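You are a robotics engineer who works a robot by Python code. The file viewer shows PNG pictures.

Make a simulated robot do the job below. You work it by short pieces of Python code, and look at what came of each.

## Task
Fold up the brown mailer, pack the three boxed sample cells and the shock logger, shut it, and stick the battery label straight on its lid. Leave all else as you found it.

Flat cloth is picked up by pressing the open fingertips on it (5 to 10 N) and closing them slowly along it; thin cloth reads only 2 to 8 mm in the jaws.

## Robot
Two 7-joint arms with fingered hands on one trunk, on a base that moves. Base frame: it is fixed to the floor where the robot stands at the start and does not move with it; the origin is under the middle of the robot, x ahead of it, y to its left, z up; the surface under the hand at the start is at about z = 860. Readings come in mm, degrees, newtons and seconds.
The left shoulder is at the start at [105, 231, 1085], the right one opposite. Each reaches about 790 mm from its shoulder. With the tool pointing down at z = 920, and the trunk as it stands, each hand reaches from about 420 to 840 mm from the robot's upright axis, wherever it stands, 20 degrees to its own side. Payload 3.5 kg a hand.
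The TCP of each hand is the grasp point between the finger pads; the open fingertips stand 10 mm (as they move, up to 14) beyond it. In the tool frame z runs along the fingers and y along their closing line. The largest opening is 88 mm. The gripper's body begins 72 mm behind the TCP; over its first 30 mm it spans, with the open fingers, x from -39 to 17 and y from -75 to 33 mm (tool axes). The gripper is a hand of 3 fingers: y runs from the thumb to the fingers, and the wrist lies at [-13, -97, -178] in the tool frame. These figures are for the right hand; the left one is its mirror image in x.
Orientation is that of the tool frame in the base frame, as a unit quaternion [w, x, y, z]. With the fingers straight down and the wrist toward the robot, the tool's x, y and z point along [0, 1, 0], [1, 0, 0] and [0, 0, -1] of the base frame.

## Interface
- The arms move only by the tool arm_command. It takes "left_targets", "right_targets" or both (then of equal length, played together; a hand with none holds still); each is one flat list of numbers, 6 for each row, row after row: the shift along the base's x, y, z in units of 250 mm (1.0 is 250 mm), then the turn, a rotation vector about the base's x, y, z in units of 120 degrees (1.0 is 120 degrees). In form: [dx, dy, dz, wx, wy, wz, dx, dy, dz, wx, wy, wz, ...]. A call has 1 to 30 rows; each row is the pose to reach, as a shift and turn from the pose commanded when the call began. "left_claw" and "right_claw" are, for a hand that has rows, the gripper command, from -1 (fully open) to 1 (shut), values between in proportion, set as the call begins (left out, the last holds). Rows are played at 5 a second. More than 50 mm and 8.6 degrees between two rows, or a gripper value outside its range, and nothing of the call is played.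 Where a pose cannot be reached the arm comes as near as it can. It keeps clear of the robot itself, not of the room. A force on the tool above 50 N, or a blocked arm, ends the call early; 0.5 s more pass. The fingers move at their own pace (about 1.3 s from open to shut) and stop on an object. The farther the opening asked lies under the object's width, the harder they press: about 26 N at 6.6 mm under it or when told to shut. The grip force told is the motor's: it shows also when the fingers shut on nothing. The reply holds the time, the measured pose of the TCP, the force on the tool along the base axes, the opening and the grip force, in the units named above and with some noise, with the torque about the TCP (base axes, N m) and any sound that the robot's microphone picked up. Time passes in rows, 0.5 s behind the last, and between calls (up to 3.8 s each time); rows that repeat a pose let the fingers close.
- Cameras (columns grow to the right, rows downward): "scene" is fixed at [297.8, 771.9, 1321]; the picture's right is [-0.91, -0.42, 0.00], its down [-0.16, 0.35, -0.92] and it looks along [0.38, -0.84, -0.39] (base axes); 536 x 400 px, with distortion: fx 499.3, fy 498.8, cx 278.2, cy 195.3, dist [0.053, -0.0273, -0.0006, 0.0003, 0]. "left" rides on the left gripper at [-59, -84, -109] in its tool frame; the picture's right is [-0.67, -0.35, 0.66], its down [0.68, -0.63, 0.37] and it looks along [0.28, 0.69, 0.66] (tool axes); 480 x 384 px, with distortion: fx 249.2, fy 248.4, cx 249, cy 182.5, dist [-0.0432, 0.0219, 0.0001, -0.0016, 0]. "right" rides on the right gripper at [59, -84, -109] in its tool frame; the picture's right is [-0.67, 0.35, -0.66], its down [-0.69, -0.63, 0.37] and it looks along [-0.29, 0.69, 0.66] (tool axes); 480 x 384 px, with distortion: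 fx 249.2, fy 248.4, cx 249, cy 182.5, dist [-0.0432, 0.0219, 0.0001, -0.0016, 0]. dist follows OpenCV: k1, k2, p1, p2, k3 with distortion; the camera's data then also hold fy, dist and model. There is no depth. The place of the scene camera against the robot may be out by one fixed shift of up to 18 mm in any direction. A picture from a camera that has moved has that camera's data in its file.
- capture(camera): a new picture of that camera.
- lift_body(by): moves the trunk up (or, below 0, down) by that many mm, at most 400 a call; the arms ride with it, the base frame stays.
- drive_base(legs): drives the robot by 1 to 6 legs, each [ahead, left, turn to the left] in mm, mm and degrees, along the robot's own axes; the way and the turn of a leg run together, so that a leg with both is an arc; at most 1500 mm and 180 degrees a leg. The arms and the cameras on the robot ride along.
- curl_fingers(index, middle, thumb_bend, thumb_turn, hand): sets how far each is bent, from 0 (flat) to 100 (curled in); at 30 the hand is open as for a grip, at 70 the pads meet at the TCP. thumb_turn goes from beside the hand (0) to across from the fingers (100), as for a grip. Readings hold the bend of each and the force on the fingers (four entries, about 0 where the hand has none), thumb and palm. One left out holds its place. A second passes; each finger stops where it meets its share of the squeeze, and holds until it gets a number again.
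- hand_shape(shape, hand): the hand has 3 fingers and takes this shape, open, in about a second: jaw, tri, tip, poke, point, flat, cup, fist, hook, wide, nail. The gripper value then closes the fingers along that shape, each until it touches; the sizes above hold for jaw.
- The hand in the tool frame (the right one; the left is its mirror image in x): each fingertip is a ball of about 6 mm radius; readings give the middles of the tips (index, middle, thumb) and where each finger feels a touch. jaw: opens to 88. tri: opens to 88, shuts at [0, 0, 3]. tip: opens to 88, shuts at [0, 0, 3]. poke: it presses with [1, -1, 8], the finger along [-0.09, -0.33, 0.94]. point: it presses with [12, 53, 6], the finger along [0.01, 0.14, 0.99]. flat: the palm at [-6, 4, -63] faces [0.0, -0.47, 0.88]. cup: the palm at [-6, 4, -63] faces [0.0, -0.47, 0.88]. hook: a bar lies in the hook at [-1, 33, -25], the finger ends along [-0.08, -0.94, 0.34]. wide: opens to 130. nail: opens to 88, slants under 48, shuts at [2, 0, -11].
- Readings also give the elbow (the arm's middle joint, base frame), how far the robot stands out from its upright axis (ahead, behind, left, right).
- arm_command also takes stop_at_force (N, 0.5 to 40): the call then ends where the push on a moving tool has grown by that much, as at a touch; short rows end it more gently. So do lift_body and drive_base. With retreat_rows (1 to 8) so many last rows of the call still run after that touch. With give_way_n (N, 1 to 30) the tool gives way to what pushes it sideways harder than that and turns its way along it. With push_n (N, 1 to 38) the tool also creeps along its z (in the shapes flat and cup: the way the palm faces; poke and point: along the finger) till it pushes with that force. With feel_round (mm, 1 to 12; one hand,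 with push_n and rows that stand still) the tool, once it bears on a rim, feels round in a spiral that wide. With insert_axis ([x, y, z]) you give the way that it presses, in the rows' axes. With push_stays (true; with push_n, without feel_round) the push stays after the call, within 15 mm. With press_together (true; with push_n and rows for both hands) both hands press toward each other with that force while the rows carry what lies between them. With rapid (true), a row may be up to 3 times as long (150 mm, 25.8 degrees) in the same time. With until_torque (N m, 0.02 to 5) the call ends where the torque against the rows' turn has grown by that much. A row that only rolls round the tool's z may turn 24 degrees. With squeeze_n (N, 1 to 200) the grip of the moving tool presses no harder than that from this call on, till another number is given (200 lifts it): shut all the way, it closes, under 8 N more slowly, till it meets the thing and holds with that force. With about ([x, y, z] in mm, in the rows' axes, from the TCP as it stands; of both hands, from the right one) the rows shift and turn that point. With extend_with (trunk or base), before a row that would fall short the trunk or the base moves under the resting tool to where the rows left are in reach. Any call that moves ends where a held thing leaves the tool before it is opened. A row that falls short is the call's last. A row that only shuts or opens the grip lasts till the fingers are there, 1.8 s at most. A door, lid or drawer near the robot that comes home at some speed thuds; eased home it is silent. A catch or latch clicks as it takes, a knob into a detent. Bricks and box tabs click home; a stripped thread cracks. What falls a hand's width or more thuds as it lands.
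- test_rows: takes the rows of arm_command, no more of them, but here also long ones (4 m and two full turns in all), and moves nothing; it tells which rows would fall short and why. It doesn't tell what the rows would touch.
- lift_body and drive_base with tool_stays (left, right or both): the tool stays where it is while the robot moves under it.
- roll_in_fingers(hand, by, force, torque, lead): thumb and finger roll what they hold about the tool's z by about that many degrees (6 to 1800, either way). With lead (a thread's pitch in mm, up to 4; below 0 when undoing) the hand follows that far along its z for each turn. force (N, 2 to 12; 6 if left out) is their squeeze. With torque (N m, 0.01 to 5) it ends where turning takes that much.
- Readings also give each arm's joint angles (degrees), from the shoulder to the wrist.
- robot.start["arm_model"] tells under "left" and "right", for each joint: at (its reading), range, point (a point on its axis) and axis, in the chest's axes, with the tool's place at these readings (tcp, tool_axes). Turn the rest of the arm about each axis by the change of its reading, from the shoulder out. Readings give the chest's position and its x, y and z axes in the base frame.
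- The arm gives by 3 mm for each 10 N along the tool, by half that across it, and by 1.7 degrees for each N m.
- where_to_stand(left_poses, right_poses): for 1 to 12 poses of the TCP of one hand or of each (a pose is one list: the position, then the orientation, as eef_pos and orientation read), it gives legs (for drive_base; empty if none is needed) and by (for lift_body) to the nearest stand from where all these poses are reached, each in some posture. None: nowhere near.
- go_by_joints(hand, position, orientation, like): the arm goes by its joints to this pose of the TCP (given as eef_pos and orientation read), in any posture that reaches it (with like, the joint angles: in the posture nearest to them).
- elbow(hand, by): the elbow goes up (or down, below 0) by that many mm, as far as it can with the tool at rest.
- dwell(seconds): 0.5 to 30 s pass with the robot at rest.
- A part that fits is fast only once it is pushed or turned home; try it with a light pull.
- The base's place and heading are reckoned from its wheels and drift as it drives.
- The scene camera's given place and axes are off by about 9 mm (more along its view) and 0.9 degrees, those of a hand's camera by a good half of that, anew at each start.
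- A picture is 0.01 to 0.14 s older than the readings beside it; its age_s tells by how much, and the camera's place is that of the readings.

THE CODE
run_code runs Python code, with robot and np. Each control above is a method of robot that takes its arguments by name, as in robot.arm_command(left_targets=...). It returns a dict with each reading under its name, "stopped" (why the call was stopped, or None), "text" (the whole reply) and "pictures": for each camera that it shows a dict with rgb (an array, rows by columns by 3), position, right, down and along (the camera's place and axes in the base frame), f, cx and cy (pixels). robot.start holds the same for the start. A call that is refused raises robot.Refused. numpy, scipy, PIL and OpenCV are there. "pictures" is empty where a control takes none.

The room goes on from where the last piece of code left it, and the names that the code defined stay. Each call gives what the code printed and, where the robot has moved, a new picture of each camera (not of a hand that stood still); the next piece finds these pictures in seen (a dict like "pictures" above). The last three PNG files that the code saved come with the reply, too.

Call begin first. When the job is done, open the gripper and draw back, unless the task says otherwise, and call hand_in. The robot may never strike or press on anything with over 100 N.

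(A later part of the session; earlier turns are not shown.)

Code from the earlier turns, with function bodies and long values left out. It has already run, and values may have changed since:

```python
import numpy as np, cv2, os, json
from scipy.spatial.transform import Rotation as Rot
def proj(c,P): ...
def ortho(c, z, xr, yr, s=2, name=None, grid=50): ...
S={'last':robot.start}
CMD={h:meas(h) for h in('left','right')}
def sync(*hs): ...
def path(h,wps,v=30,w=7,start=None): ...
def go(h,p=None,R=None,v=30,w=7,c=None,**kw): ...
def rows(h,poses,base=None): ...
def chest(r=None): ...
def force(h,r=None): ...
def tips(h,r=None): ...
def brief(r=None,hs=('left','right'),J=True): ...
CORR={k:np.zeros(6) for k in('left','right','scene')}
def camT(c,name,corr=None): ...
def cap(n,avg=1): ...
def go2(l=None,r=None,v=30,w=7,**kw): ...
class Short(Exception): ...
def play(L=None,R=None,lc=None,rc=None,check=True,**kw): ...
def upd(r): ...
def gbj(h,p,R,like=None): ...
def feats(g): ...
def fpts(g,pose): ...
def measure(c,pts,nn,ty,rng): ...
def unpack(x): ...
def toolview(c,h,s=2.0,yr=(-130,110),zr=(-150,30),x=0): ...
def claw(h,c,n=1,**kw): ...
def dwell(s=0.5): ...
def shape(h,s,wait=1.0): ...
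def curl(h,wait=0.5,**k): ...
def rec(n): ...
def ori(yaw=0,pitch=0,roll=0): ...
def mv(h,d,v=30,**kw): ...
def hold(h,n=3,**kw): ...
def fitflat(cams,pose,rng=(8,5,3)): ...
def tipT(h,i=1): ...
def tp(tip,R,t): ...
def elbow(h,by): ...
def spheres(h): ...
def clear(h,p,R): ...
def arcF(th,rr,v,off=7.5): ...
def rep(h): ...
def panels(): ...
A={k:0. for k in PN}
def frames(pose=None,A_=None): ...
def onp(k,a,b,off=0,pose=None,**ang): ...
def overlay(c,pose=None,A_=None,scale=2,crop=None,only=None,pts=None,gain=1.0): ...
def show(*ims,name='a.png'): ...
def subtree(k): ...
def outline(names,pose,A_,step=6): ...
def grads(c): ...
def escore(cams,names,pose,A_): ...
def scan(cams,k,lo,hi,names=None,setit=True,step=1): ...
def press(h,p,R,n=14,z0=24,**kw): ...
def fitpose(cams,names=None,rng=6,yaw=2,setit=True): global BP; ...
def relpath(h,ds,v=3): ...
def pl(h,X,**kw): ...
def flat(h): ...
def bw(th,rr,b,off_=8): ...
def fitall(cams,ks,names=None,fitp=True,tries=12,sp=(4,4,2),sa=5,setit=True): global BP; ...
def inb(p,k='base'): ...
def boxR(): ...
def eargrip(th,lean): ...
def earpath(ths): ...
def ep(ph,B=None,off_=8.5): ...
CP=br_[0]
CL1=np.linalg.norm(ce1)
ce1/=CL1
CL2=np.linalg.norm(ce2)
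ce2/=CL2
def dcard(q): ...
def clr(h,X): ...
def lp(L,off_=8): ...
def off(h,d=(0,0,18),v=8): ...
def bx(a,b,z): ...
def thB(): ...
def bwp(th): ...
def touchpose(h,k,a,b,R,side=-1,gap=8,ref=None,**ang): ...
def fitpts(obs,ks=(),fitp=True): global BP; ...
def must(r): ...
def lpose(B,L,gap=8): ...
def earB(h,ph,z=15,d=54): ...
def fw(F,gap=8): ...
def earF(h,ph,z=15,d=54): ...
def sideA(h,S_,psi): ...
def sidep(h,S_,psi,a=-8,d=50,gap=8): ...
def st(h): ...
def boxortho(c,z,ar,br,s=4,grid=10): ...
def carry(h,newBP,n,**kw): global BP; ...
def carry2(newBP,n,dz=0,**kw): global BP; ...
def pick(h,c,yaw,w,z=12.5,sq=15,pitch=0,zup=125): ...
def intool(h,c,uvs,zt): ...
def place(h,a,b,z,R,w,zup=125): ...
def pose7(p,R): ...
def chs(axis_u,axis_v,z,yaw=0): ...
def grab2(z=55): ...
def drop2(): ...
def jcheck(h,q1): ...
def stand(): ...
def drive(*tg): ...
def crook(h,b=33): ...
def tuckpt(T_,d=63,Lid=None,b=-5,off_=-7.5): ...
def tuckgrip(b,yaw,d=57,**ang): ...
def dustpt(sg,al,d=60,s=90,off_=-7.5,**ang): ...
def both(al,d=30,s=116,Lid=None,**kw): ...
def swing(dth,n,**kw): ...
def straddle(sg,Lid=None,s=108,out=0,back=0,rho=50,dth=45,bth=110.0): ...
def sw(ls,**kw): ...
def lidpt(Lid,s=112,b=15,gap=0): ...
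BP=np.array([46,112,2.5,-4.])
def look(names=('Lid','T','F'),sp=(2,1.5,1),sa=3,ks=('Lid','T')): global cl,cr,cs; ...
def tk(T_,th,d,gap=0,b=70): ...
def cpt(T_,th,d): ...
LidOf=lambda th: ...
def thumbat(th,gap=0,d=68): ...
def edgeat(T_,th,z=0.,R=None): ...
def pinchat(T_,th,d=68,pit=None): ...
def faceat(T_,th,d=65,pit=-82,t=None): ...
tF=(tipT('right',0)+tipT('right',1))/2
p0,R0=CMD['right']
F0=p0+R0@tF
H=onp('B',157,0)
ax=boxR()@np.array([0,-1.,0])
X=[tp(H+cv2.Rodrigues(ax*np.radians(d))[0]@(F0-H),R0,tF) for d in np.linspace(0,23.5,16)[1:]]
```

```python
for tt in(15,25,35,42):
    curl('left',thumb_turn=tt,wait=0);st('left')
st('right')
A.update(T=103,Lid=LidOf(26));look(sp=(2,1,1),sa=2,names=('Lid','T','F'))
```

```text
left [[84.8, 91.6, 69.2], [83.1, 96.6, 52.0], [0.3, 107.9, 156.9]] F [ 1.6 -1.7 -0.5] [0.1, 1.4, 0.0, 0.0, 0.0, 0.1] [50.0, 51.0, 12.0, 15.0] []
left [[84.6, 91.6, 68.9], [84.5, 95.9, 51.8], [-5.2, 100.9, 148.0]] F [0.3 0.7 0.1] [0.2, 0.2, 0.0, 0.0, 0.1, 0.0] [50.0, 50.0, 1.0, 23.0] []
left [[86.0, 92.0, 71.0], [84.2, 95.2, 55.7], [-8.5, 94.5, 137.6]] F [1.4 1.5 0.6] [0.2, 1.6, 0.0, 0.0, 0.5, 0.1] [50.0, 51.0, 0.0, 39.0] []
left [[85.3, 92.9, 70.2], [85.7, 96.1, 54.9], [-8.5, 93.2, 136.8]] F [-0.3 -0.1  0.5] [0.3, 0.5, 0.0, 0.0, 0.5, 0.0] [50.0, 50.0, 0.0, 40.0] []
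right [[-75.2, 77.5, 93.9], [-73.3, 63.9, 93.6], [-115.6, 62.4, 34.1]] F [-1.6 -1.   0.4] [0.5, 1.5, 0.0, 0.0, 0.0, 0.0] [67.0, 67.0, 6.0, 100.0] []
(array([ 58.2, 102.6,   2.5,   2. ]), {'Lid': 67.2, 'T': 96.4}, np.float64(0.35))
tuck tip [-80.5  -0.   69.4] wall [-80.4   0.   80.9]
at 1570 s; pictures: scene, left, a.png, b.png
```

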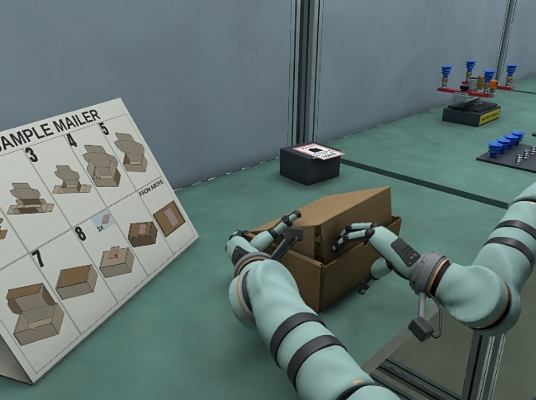

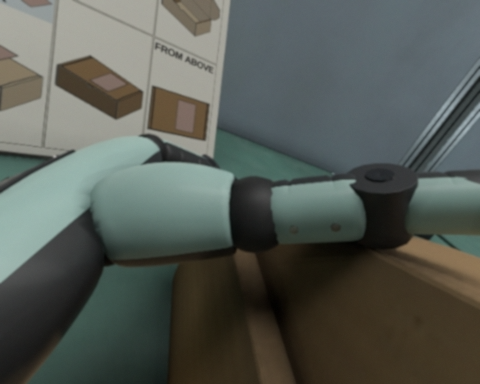

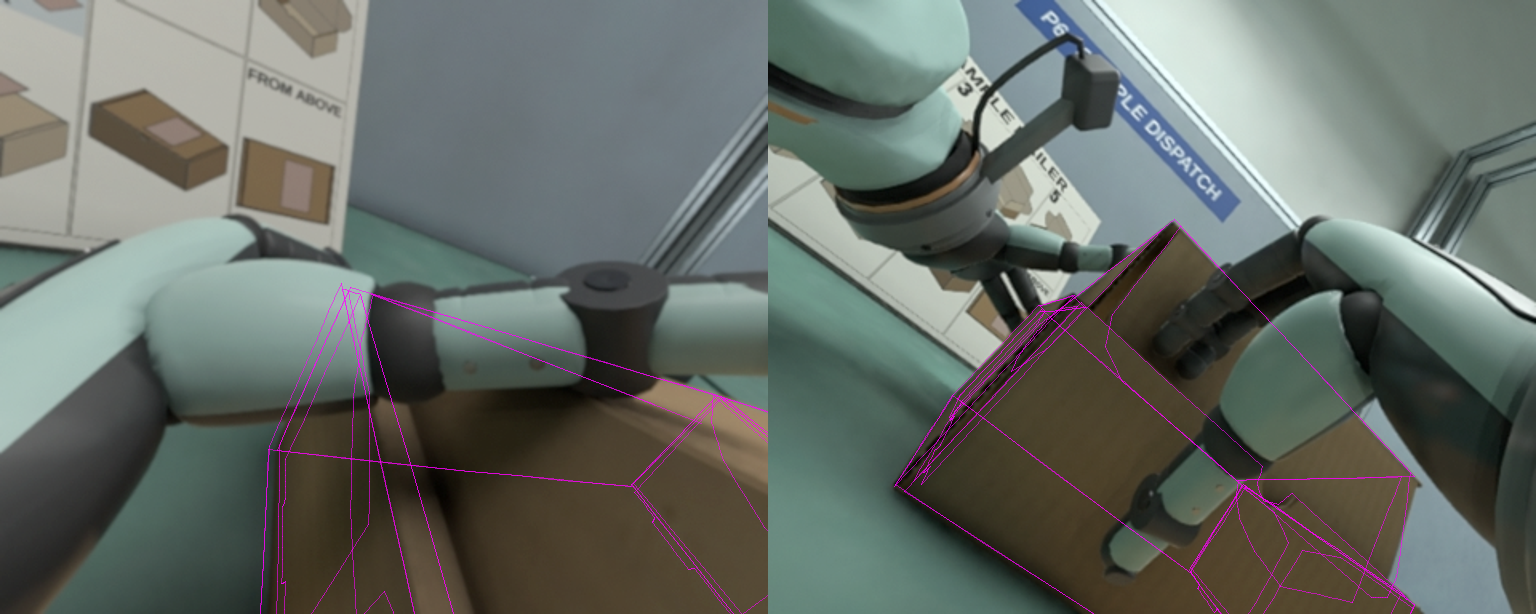

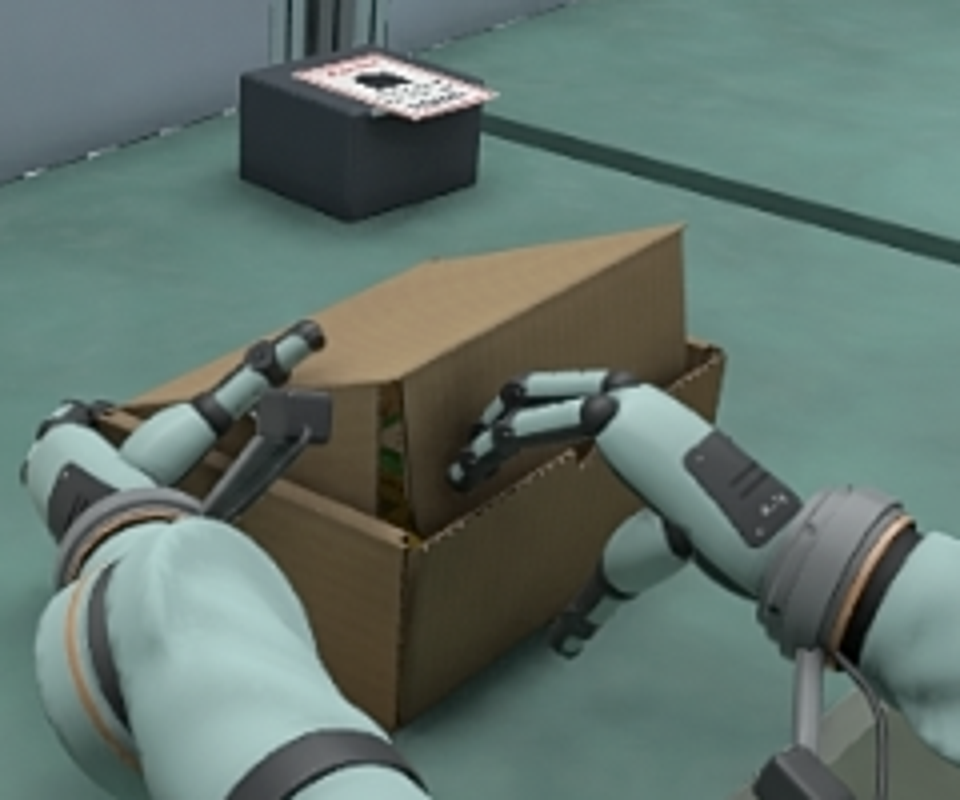

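```python
off('right',(-14,0,3),4);off('right',(-45,-20,25),12);st('left')
go('right',bx(-140,10,175),boxR()@ori(25,-35),v=18)
shape('right','jaw',0.5);sync('right');claw('right',1,8,squeeze_n=25)
look(sp=(2,1,1),sa=2,names=('Lid','T','F','Sr','Pr'))
RRc=boxR()@ori(40,-8);tC=np.array([0,0,3.])
X=path('right',[(bx(-60,-5,185),RRc),tp(lidpt(A['Lid'],s=125,b=-5,gap=12),RRc,tC)],v=15);print(clr('right',X))
must(pl('right',X,stop_at_force=4))
r=go('right',*tp(lidpt(A['Lid']+4,s=125,b=-5),RRc,tC),v=4,stop_at_force=5);dwell();st('right');st('left')
```

```text
left [[84.0, 93.7, 69.9], [83.3, 97.4, 57.2], [-8.0, 90.8, 133.6]] F [ 0.1  1.  -0.5] [0.0, 0.0, 0.1, 0.1, 0.0, 0.1] [50.0, 51.0, 4.0, 39.0] []
(array([ 66.3, 105.3,   2.5,   1.5]), {'Lid': 71.6, 'T': 91.3}, np.float64(0.39))
tuck tip [-85.7   0.   59.2] wall [-80.4  -0.   80.9]
('table', [218, 232, 211, 226, 236, 210, 204, 205, 205], 'card', 313)
right [[-43.9, -1.7, 125.6], [-33.4, -11.1, 125.9], [-37.9, -5.0, 128.6]] F [-0.2 -1.3  2.3] [0.1, 0.0, 0.0, 0.0, 0.0, 0.0] [72.0, 72.0, 74.0, 100.0] []
left [[75.7, 89.8, 69.8], [77.3, 93.0, 56.5], [-16.6, 86.7, 134.2]] F [-0.1 -1.   0. ] [0.1, 0.0, 0.0, 0.0, 0.0, 0.0] [50.0, 51.0, 1.0, 39.0] []
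at 1591 s; pictures: scene, right, left, a.png, b.png
```

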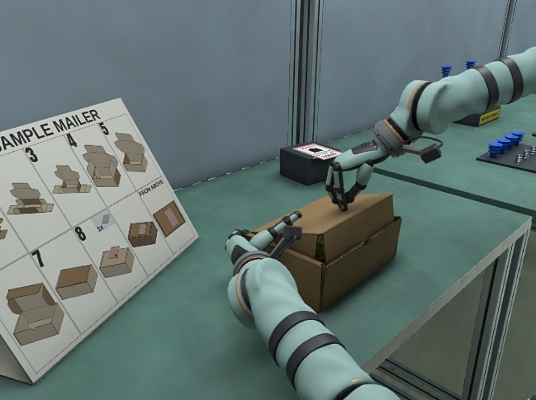

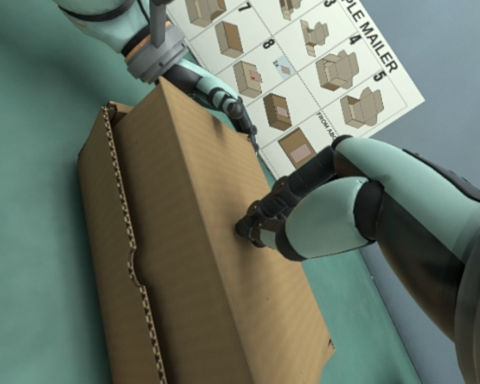

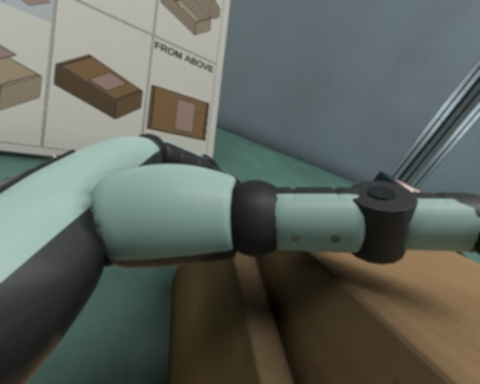

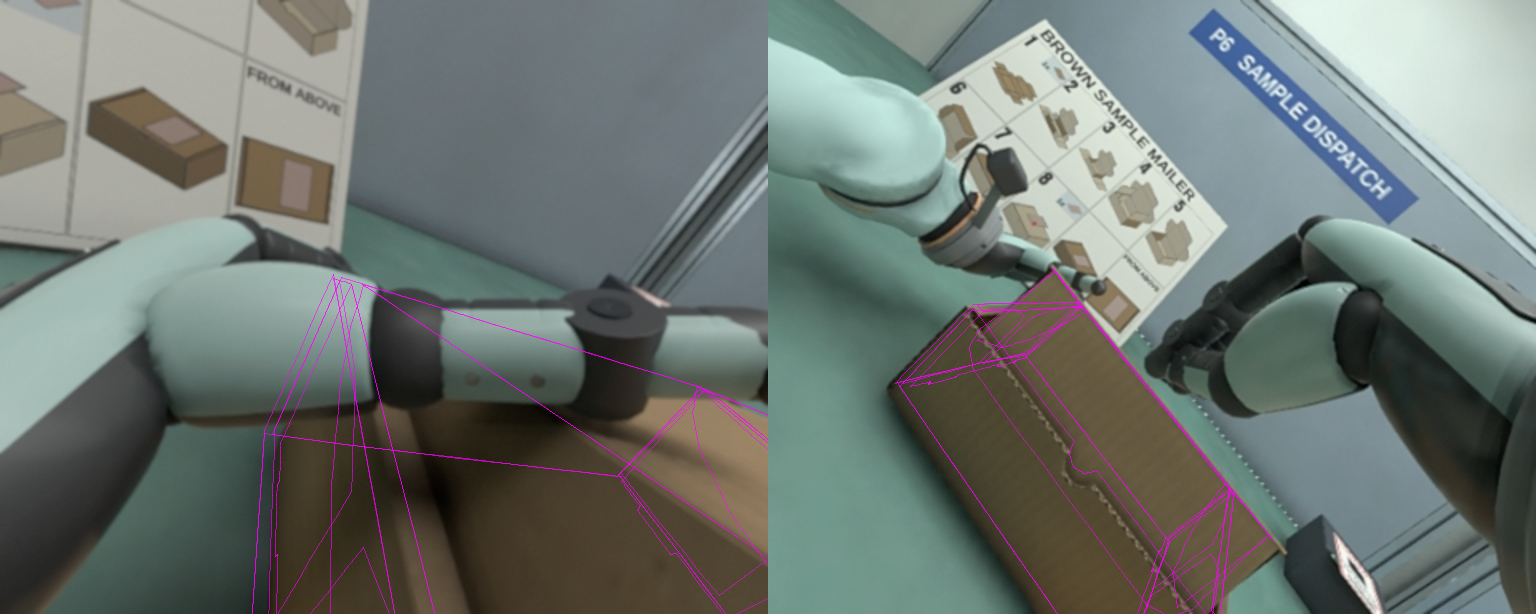

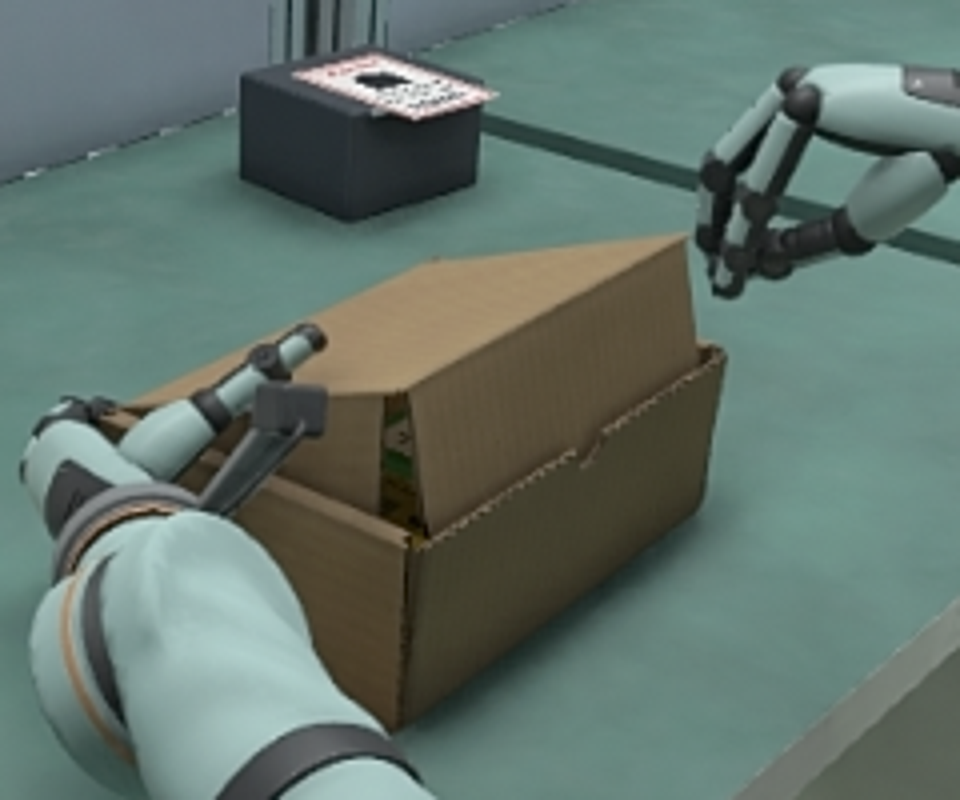

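```python
BP[[0,1,3]]=[57.5,103,2.]
off('left',boxR()@np.array([12,8,10]),5);off('left',boxR()@np.array([0,70,25]),12)
go('left',[-20,320,190],ori(-40,-25),v=20);shape('left','jaw',0.5);sync('left');st('right')
X=path('right',[tp(lidpt(LidOf(t),s=117,b=-5),RRc,tC) for t in(14,8,2,-3)],v=4)
for x in [X[:6],X[6:]]:
    r=pl('right',x,stop_at_force=9);st('right');print([l for l in r['text'].split('\n') if not l.startswith(('left','right','time','chest','robot','stands','trunk'))])
    if r['stopped']:break
dwell();st('right');brief()
```

```text
right [[-35.3, 0.6, 125.4], [-24.9, -8.9, 125.7], [-29.4, -2.8, 128.4]] F [0.3 0.1 1.7] [0.1, 0.1, 0.1, 0.0, 0.0, 0.1] [72.0, 72.0, 74.0, 100.0] []
right [[-40.9, -2.3, 106.3], [-30.5, -11.8, 106.6], [-35.0, -5.6, 109.3]] F [0.9 0.2 2.8] [0.0, 0.1, 0.0, 0.0, 0.0, 0.0] [72.0, 72.0, 74.0, 100.0] []
[]
right [[-44.7, -2.9, 85.3], [-34.3, -12.4, 85.6], [-38.8, -6.3, 88.3]] F [0.9 0.8 2.8] [0.0, 0.0, 0.0, 0.0, 0.1, 0.0] [72.0, 72.0, 74.0, 100.0] []
[]
right [[-44.8, -2.9, 85.3], [-34.4, -12.5, 85.6], [-38.9, -6.3, 88.3]] F [0.8 1.4 2.6] [0.0, 0.0, 0.1, 0.0, 0.1, 0.1] [72.0, 72.0, 74.0, 100.0] []
t 1602.7 stopped: None
  left [-20.4 318.7 189.4] F [0.2 0.2 0.3] open 82.6 ff [0.0, 0.0, 0.0, 0.0, 0.0, 0.0] J [50, 61, -18, 105, 93, -64, 18]
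  right [16.9 95.7 88.6] F [0.8 1.4 2.6] open 0.0 ff [0.0, 0.0, 0.1, 0.0, 0.1, 0.1] J [106, 44, -102, 83, 93, -30, 37]
at 1603 s; pictures: scene, right, left
```

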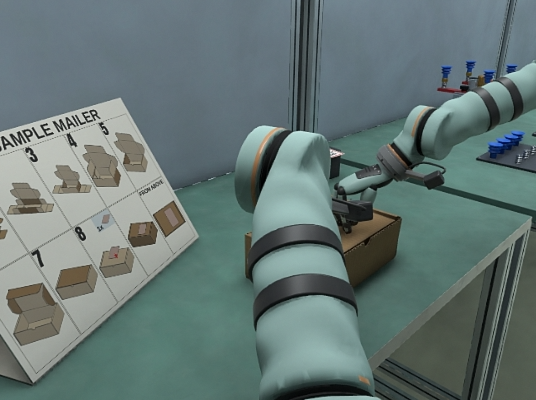

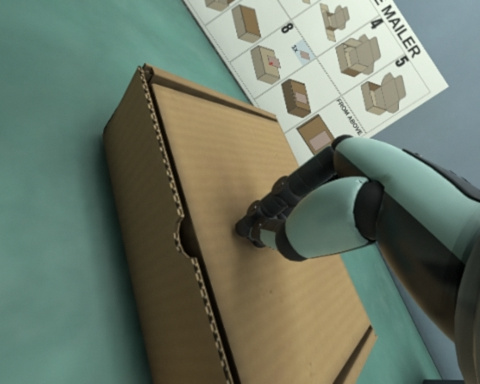

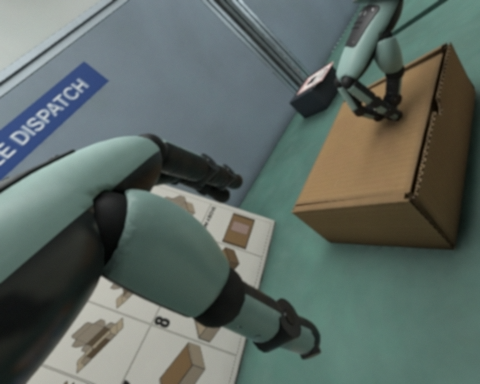

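```python
r=go('right',CMD['right'][0]+[0,0,-6],v=1,stop_at_force=4);dwell();st('right');print([l for l in r['text'].split('\n') if not l.startswith(('left','right','time','chest','robot','stands','trunk'))])
dwell(10);st('right')
for dz in(3,3,4):
    off('right',(0,0,dz),1.5);dwell();st('right')
off('right',(-10,-20,60),10)
go2(([-70,350,200],ori(-40,-25)),([-70,-110,200],ori(40,-25)),v=20,rc=-1);dwell(2)
A.update(Lid=LidOf(0),T=88,Dl=89,Dr=89)
look(sp=(2,2,1),sa=2,names=('Lid','F','Sr','Pr','Sl','Pl'),ks=('Lid','F'))
```

```text
STOPPED stopped in row 3 (right hand): the force on the tool changed by as much as was asked; the commanded pose now lies on the row's line, as far along as the tool got
right [[-43.9, -2.3, 85.6], [-33.4, -11.9, 85.9], [-37.9, -5.7, 88.6]] F [ 0.3 -0.3  1.9] [0.0, 0.0, 0.0, 0.0, 0.0, 0.0] [72.0, 72.0, 74.0, 100.0] []
["stopped in row 3 (right hand): the force on the tool changed by as much as was asked; the commanded pose now lies on the row's line, as far along as the tool got"]
right [[-43.9, -2.2, 85.6], [-33.5, -11.8, 85.9], [-37.9, -5.6, 88.6]] F [-0.  -0.3  1.4] [0.0, 0.0, 0.0, 0.0, 0.0, 0.1] [72.0, 72.0, 74.0, 100.0] []
right [[-43.0, -4.1, 86.1], [-32.6, -13.7, 86.4], [-37.0, -7.5, 89.1]] F [ 0.2 -0.6  0.6] [0.1, 0.0, 0.0, 0.0, 0.0, 0.1] [72.0, 72.0, 74.0, 100.0] []
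right [[-42.7, -3.0, 91.8], [-32.3, -12.5, 92.1], [-36.8, -6.4, 94.8]] F [ 0.2 -0.4  0.3] [0.0, 0.0, 0.0, 0.0, 0.0, 0.0] [72.0, 72.0, 74.0, 100.0] []
right [[-43.0, -1.5, 94.3], [-32.5, -11.1, 94.6], [-37.0, -4.9, 97.3]] F [-0.9  0.1  0.9] [0.0, 0.1, 0.0, 0.1, 0.1, 0.0] [72.0, 72.0, 74.0, 100.0] []
(array([ 54.9, 101.3,   2.5,   1.9]), {'Lid': 92.8, 'F': 90.7}, np.float64(1.23))
tuck tip [-71.2  -0.    1.2] wall [-75.4  -0.   81. ]
at 1625 s; pictures: scene, right, left, a.png, b.png
```

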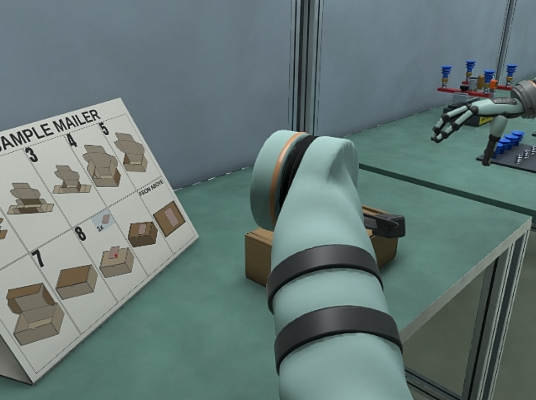

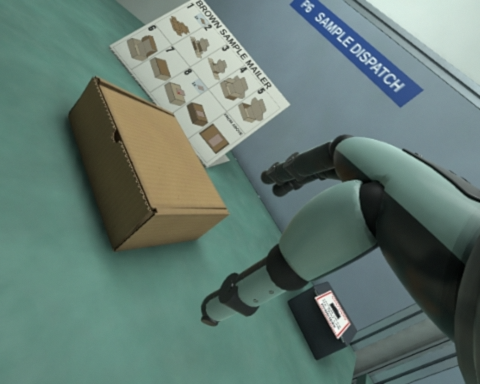

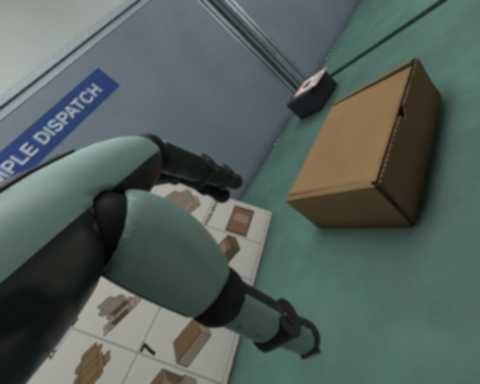

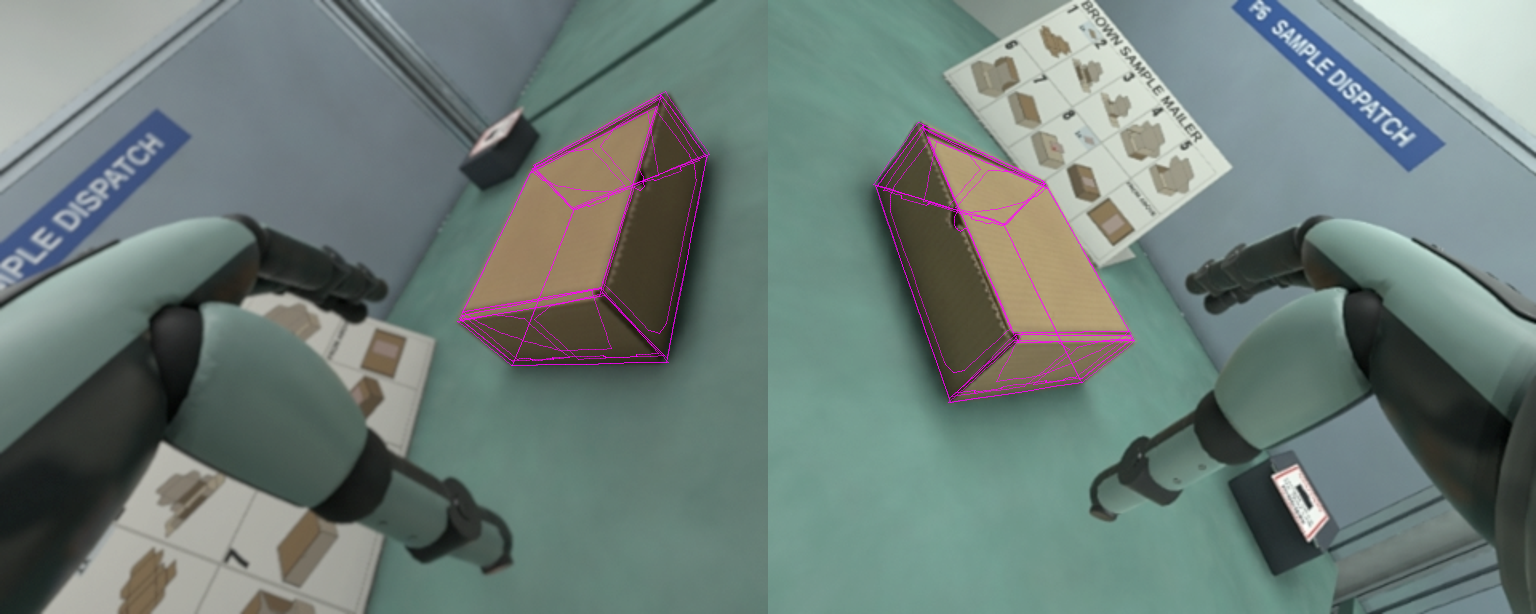

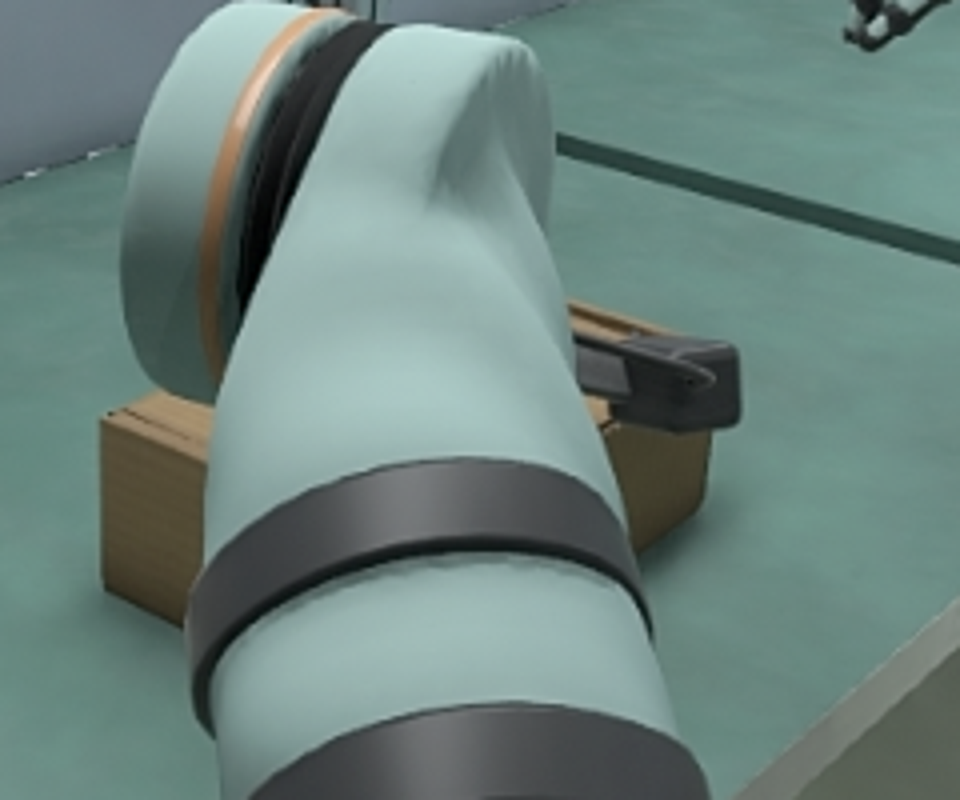

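```python
print(CP,ce1,ce2,CL1,CL2)
print(CORR)
def cardortho(c,r1,r2,s=5):
    xs=np.arange(r1[0],r1[1],np.sign(r1[1]-r1[0])/s);ys=np.arange(r2[1],r2[0],-1/s);X,Y=np.meshgrid(xs,ys)
    Q=CP+X[...,None]*ce1+Y[...,None]*ce2;uv=proj(c,Q).astype(np.float32)
    return cv2.remap(c['rgb'],uv[...,0],uv[...,1],cv2.INTER_CUBIC)
cl=cap('left',3);show(cardortho(cl,(CL1+10,-20),(-10,CL2+10),2))
```

```text
[300.53006778 183.43558278   4.64345859] [-0.37279375  0.92784716 -0.01115634] [0.45461077 0.19310997 0.86950422] 416.2169151885073 297.02129036940676
{'left': array([-1.66440771, -0.39678425, 13.73331967, -1.00204747, -0.85309013,
       -0.46091528]), 'right': array([-3.59655415, -0.0237115 , -6.72769682, -0.11414814,  0.55093023,
       -0.01190454]), 'scene': array([-14.62154842,   8.46154182,   1.62071   ,  -0.60511578,
        -1.85008031,   0.34768858])}
at 1625 s; pictures: a.png
```

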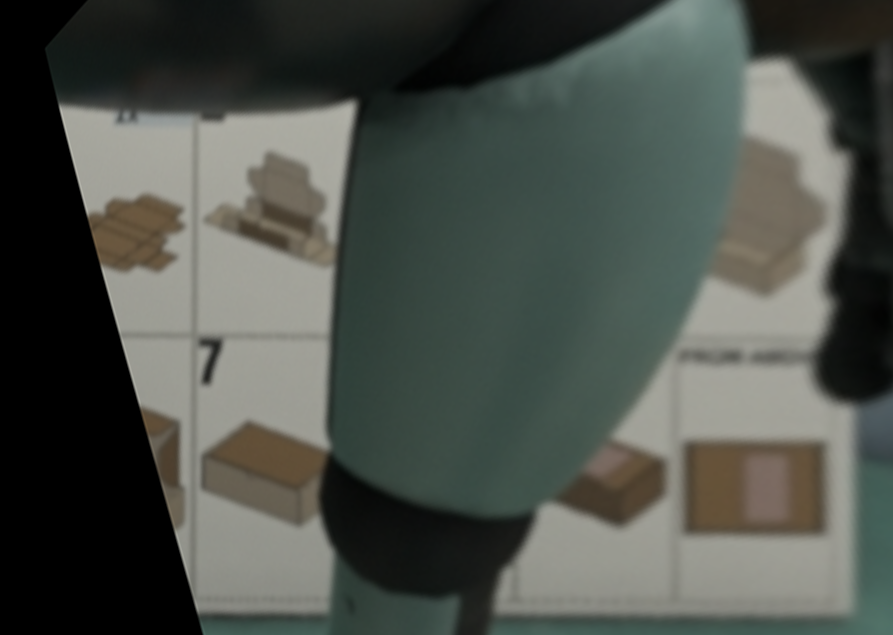

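```python
go2(([-100,380,230],ori(-20,-20)),([-70,-60,230],ori(40,-25)),v=20)
p,hd=stand();drive((-430,60,0))
CAM={'left':(np.array([-59,-84,-109.]),np.array([[-0.67,-0.35,0.66],[0.68,-0.63,0.37],[0.28,0.69,0.66]])),'right':(np.array([59,-84,-109.]),np.array([[-0.67,0.35,-0.66],[-0.69,-0.63,0.37],[-0.29,0.69,0.66]]))}
cell=CP+70*ce1+62*ce2
p,R=np.array([215,160,175.]),ori(15,-12)
c=p+R@CAM['right'][0];d=CAM['right'][1]@R.T@(cell-c);print(c,np.linalg.norm(cell-c),249+249*d[0]/d[2],182+249*d[1]/d[2],dcard(p+R@[0,55,5]))
X=path('right',[(p,R)],v=20);print(clr('right',X));print(robot.test_rows(right_targets=rows('right',X))['text']);brief()
```

```text
None (array([-430.1180155 ,   58.74446992]), 0.3999999999999986)
[ 98.47478924 189.85845852 264.15350645] 298.7289427999416 145.2053965841652 159.30387868675214 116.64189712067368
('table', [244, 260, 237, 259, 274, 235, 231, 234, 235], 'card', 169)
every row is in reach
right fingertips at the last pose, as now bent (base frame): [[747.0, 39.0, 1044.0], [746.0, 25.0, 1043.0], [650.0, 41.0, 1025.0]]
t 1627.9 stopped: None
  left [ 80.  327.7 229.9] F [ 0.5 -1.2  0.3] open 82.6 ff [0.0, 0.0, 0.1, 0.1, 0.1, 0.0] J [42, 83, -11, 125, 88, -70, 55]
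  right [ 110.  -113.9  229.6] F [ 0.7 -0.2  0.7] open 82.7 ff [0.0, 0.0, 0.1, 0.1, 0.0, 0.0] J [110, 89, -97, 119, 89, -22, 32]
at 1628 s; pictures: scene, right, left
```

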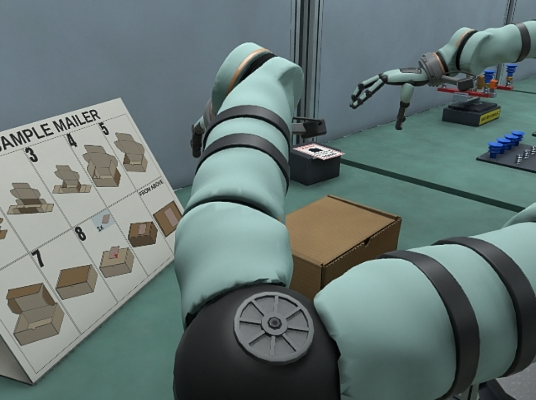

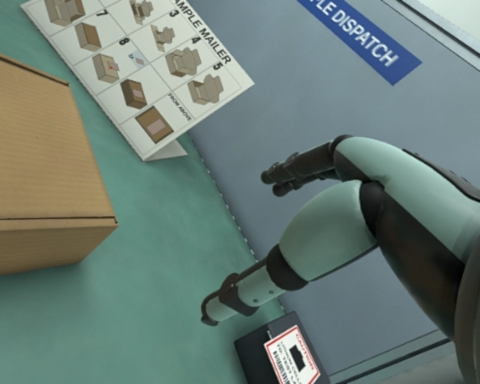

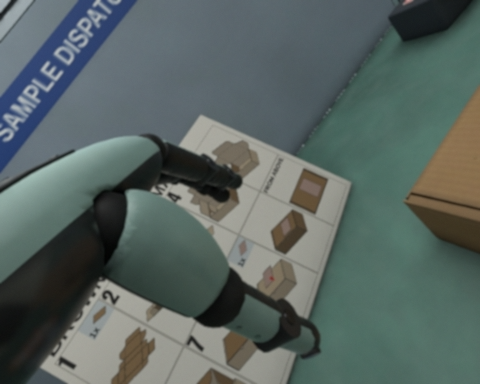

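```python
go('left',[-20,470,200],ori(10,-20),v=20)
p,R=np.array([255,135,115.]),ori(20,-22)
c=p+R@CAM['right'][0];d=CAM['right'][1]@R.T@(cell-c);print(c,np.linalg.norm(cell-c),249+249*d[0]/d[2],182+249*d[1]/d[2],dcard(p+R@[0,55,5]),p+R@[0,-55,5])
X=path('right',[([255,100,200],R),(p,R)],v=18);print(clr('right',X))
for c_,rad in spheres('right'): print(inb(p+R@c_).round(),rad)
must(pl('right',X,stop_at_force=5));dwell()
cr=cap('right',6);im=cardortho(cr,(260,-10),(0,140),5);show((255*(im/255.)**0.8).astype(np.uint8))
```

```text
!! left off by [-4.2  1.1  0.2] 0.2
[123.26467352 149.83875094 184.5960863 ] 245.9010189956416 125.63929016910743 126.7497372377358 75.42605081176741 [208.84034481 118.19925949  89.76071809]
('table', [165, 181, 163, 179, 189, 167, 169, 176, 177], 'card', 129)
[ 70.  46. 184.] 20
[ 79.  24. 196.] 16
[120. -13. 202.] 40
[ 86. -24. 223.] 45
[ 56. -34. 243.] 55
[153.   8. 188.] 22
[184.  19. 186.] 18
[204.  37. 184.] 9
[212.  20. 185.] 9
at 1645 s; pictures: scene, right, left, a.png
```

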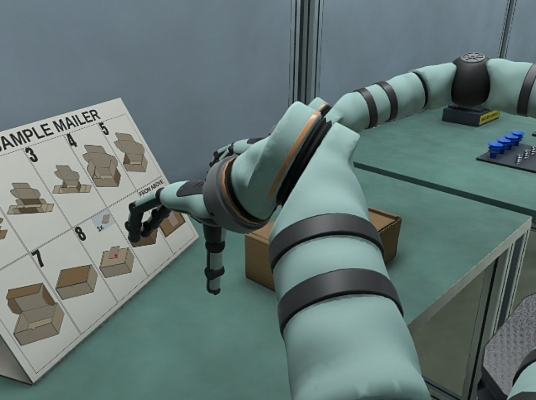

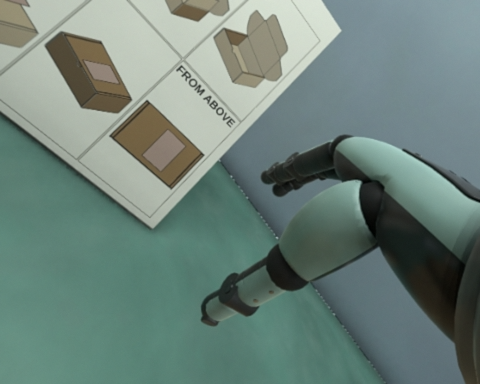

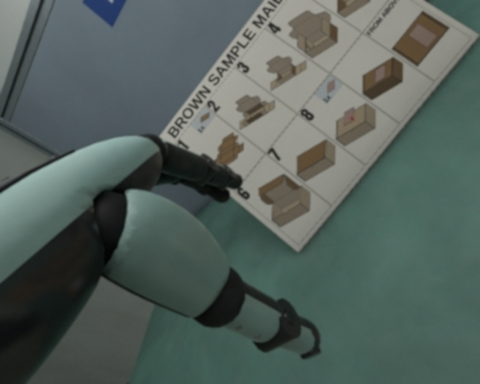

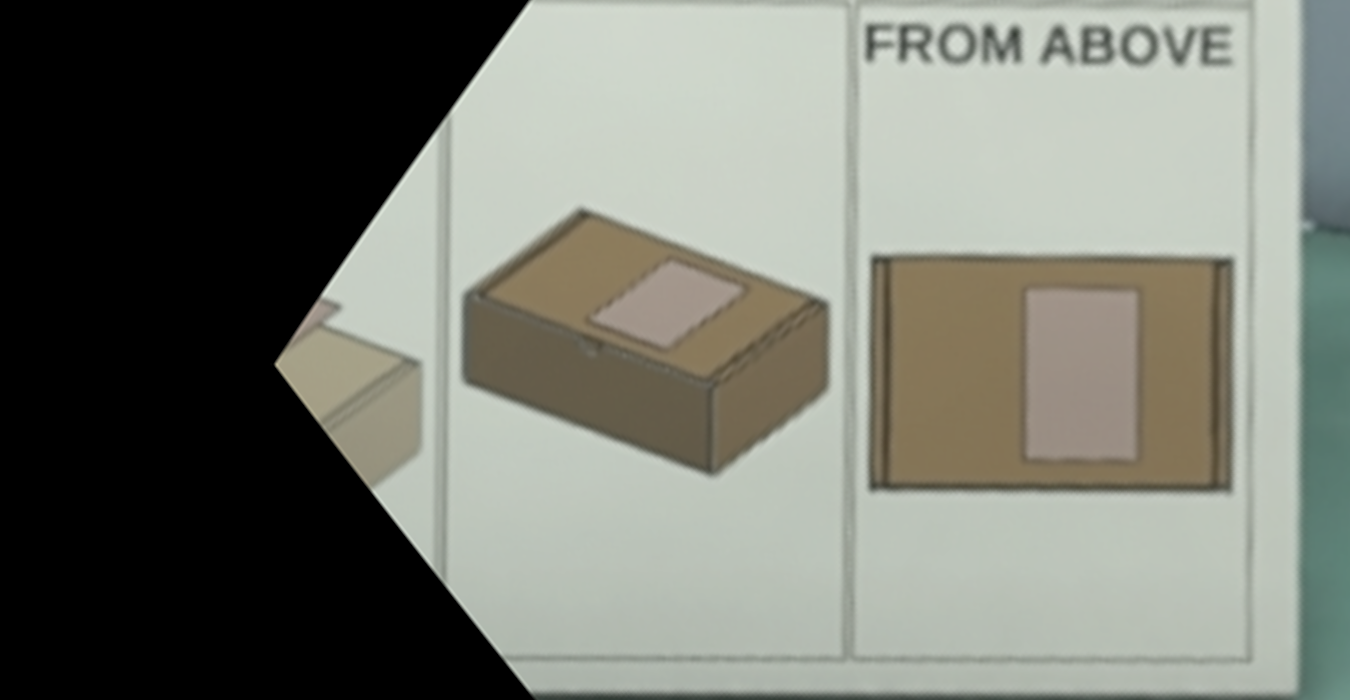

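```python
LT=np.array([0.5,-19.7])
go('right',[215,60,210],ori(10,-25),v=20)
go2(([-20,330,210],ori(-20,-20)),([140,-90,190],ori(0,-30)),v=22)
drive((-430,-100,0))
cr=cap('right',3);brief()
ortho(cr,70,(250,480),(-340,-140),4,'a.png',grid=20)
```

```text
None (array([-428.30038646,  -95.05902882]), -0.3000000000000007)
t 1651.7 stopped: None
  left [-23.1 167.9 209.7] F [ 0.1  1.2 -0.2] open 82.6 ff [0.0, 0.0, 0.1, 0.1, 0.0, 0.0] J [3, 86, 27, 143, 89, -69, 60]
  right [ 134.  -253.   191.8] F [-0.4  0.4 -0.1] open 82.7 ff [0.0, 0.1, 0.0, 0.0, 0.0, 0.0] J [105, 69, -92, 126, 53, -85, 125]
  >> taken
at 1652 s; pictures: scene, right, left, a.png
```

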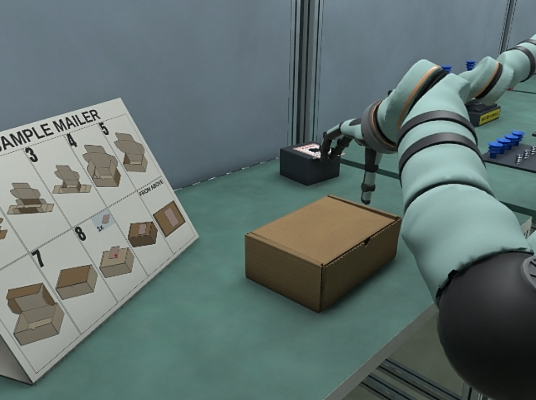

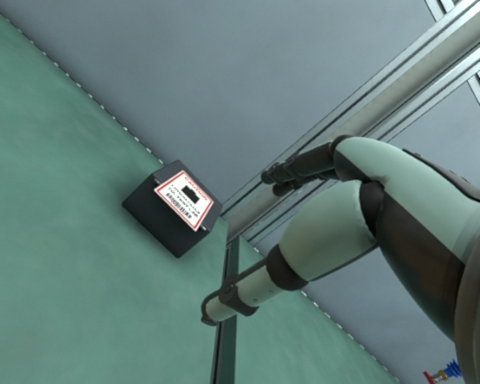

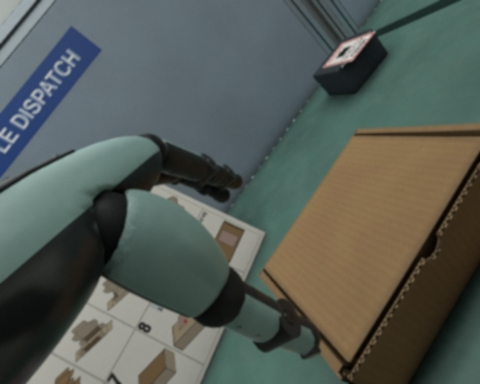

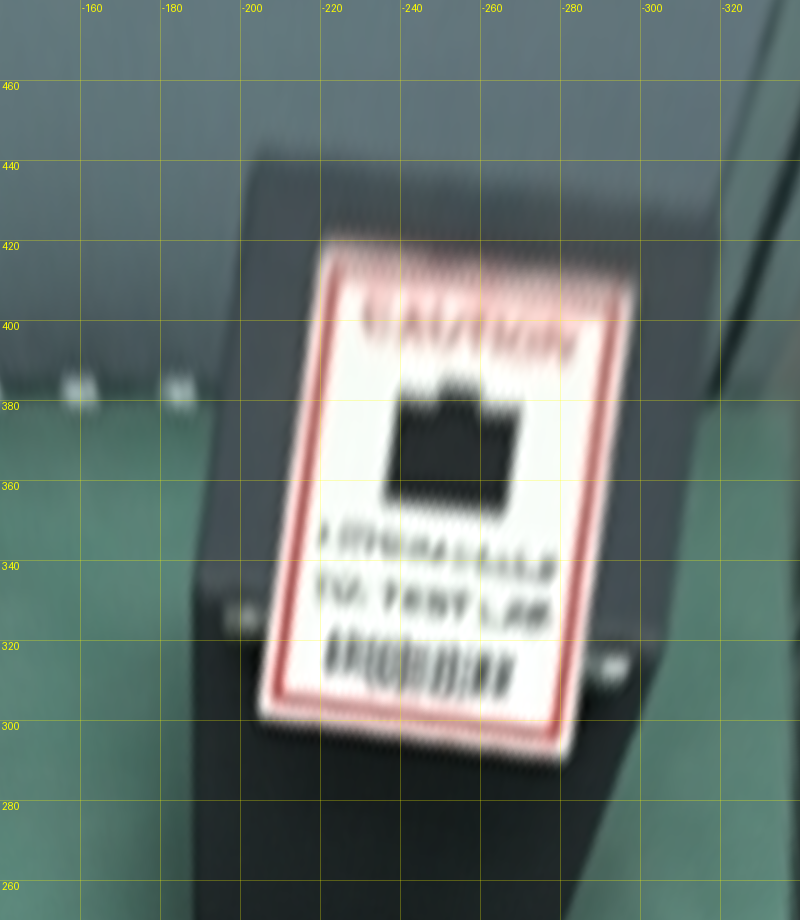

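```python
LV=[]
for p,R in(([300,-300,150],ori(-7,-10)),([250,-290,120],ori(-7,-45)),([330,-330,135],ori(45,-10))):
    X=path('right',[(np.array(p,float),R)],v=20);print(clr('right',X),(X[-1][0]+R@[0,-55,8]).round(),(X[-1][0]+R@[0,55,8]).round())
    pl('right',X);dwell();LV.append(cap('right',4))
show(*[overlay(c,scale=2,only=[],crop=(20,60,300,330)) for c in LV])
```

```text
('table', [223, 239, 215, 238, 244, 211, 207, 209, 209], 'card', 458) [ 248. -294.  133.] [ 355. -307.  152.]
('table', [118, 134, 126, 127, 122, 146, 161, 178, 180], 'card', 436) [ 217. -286.   75.] [ 294. -295.  153.]
('table', [126, 143, 135, 139, 137, 153, 166, 181, 183], 'card', 452) [ 293. -367.  118.] [ 369. -291.  137.]
right hand would fall short: row 9 (row 9: the arm is stretched; short by 7.0 mm and 5.0 degrees; the last pose is in reach with the trunk moved by -100.0 mm; with extend_with the robot looks for a place from which the rows are in reach)
right fingertips at the last pose, as now bent (base frame): [[692.0, -438.0, 1001.0], [699.0, -450.0, 1000.0], [606.0, -486.0, 986.0]]
Traceback (most recent call last):
  File "code189", line 4, in <module>
    pl('right',X);dwell();LV.append(cap('right',4))
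    ~~^^^^^^^^^^^
  File "code39", line 4, in pl
    def pl(h,X,**kw): return play(L=X,**kw) if h=='left' else play(R=X,**kw)
                                                              ~~~~^^^^^^^^^^
  File "code11", line 14, in play
    print(t);raise Short('test')
             ^^^^^^^^^^^^^^^^^^^
Short: test
at 1656 s; pictures: scene, right
```

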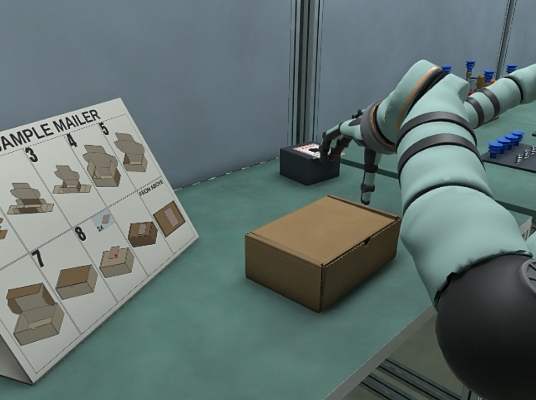

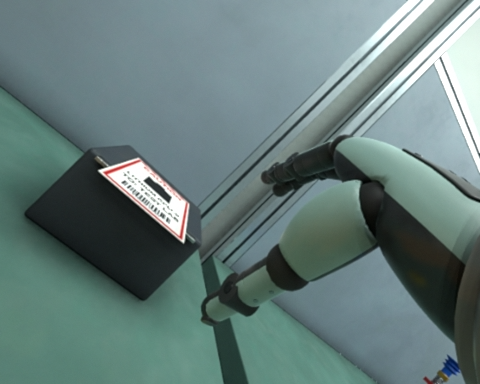

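```python
X=path('right',[([255,-280,150],ori(-7,-30)),(np.array([285,-215,130.]),ori(-50,-20))],v=20);pl('right',X);dwell();LV.append(cap('right',4))
LC=np.array([[420,-220,70],[410,-298,70],[290,-282,70],[300,-204.5,70.]])
ims=[];CR=[]
for c in LV:
    uv=proj(c,LC);m=uv.mean(0).round().astype(int);cp=(m[0]-70,m[1]-70,m[0]+70,m[1]+70);CR.append(cp);print(cp)
    ims.append(overlay(c,scale=4.5,only=[],crop=cp,pts=LC))
show(*ims)
```

```text
(np.int64(79), np.int64(120), np.int64(219), np.int64(260))
(np.int64(79), np.int64(126), np.int64(219), np.int64(266))
(np.int64(119), np.int64(128), np.int64(259), np.int64(268))
at 1659 s; pictures: scene, right, a.png
```

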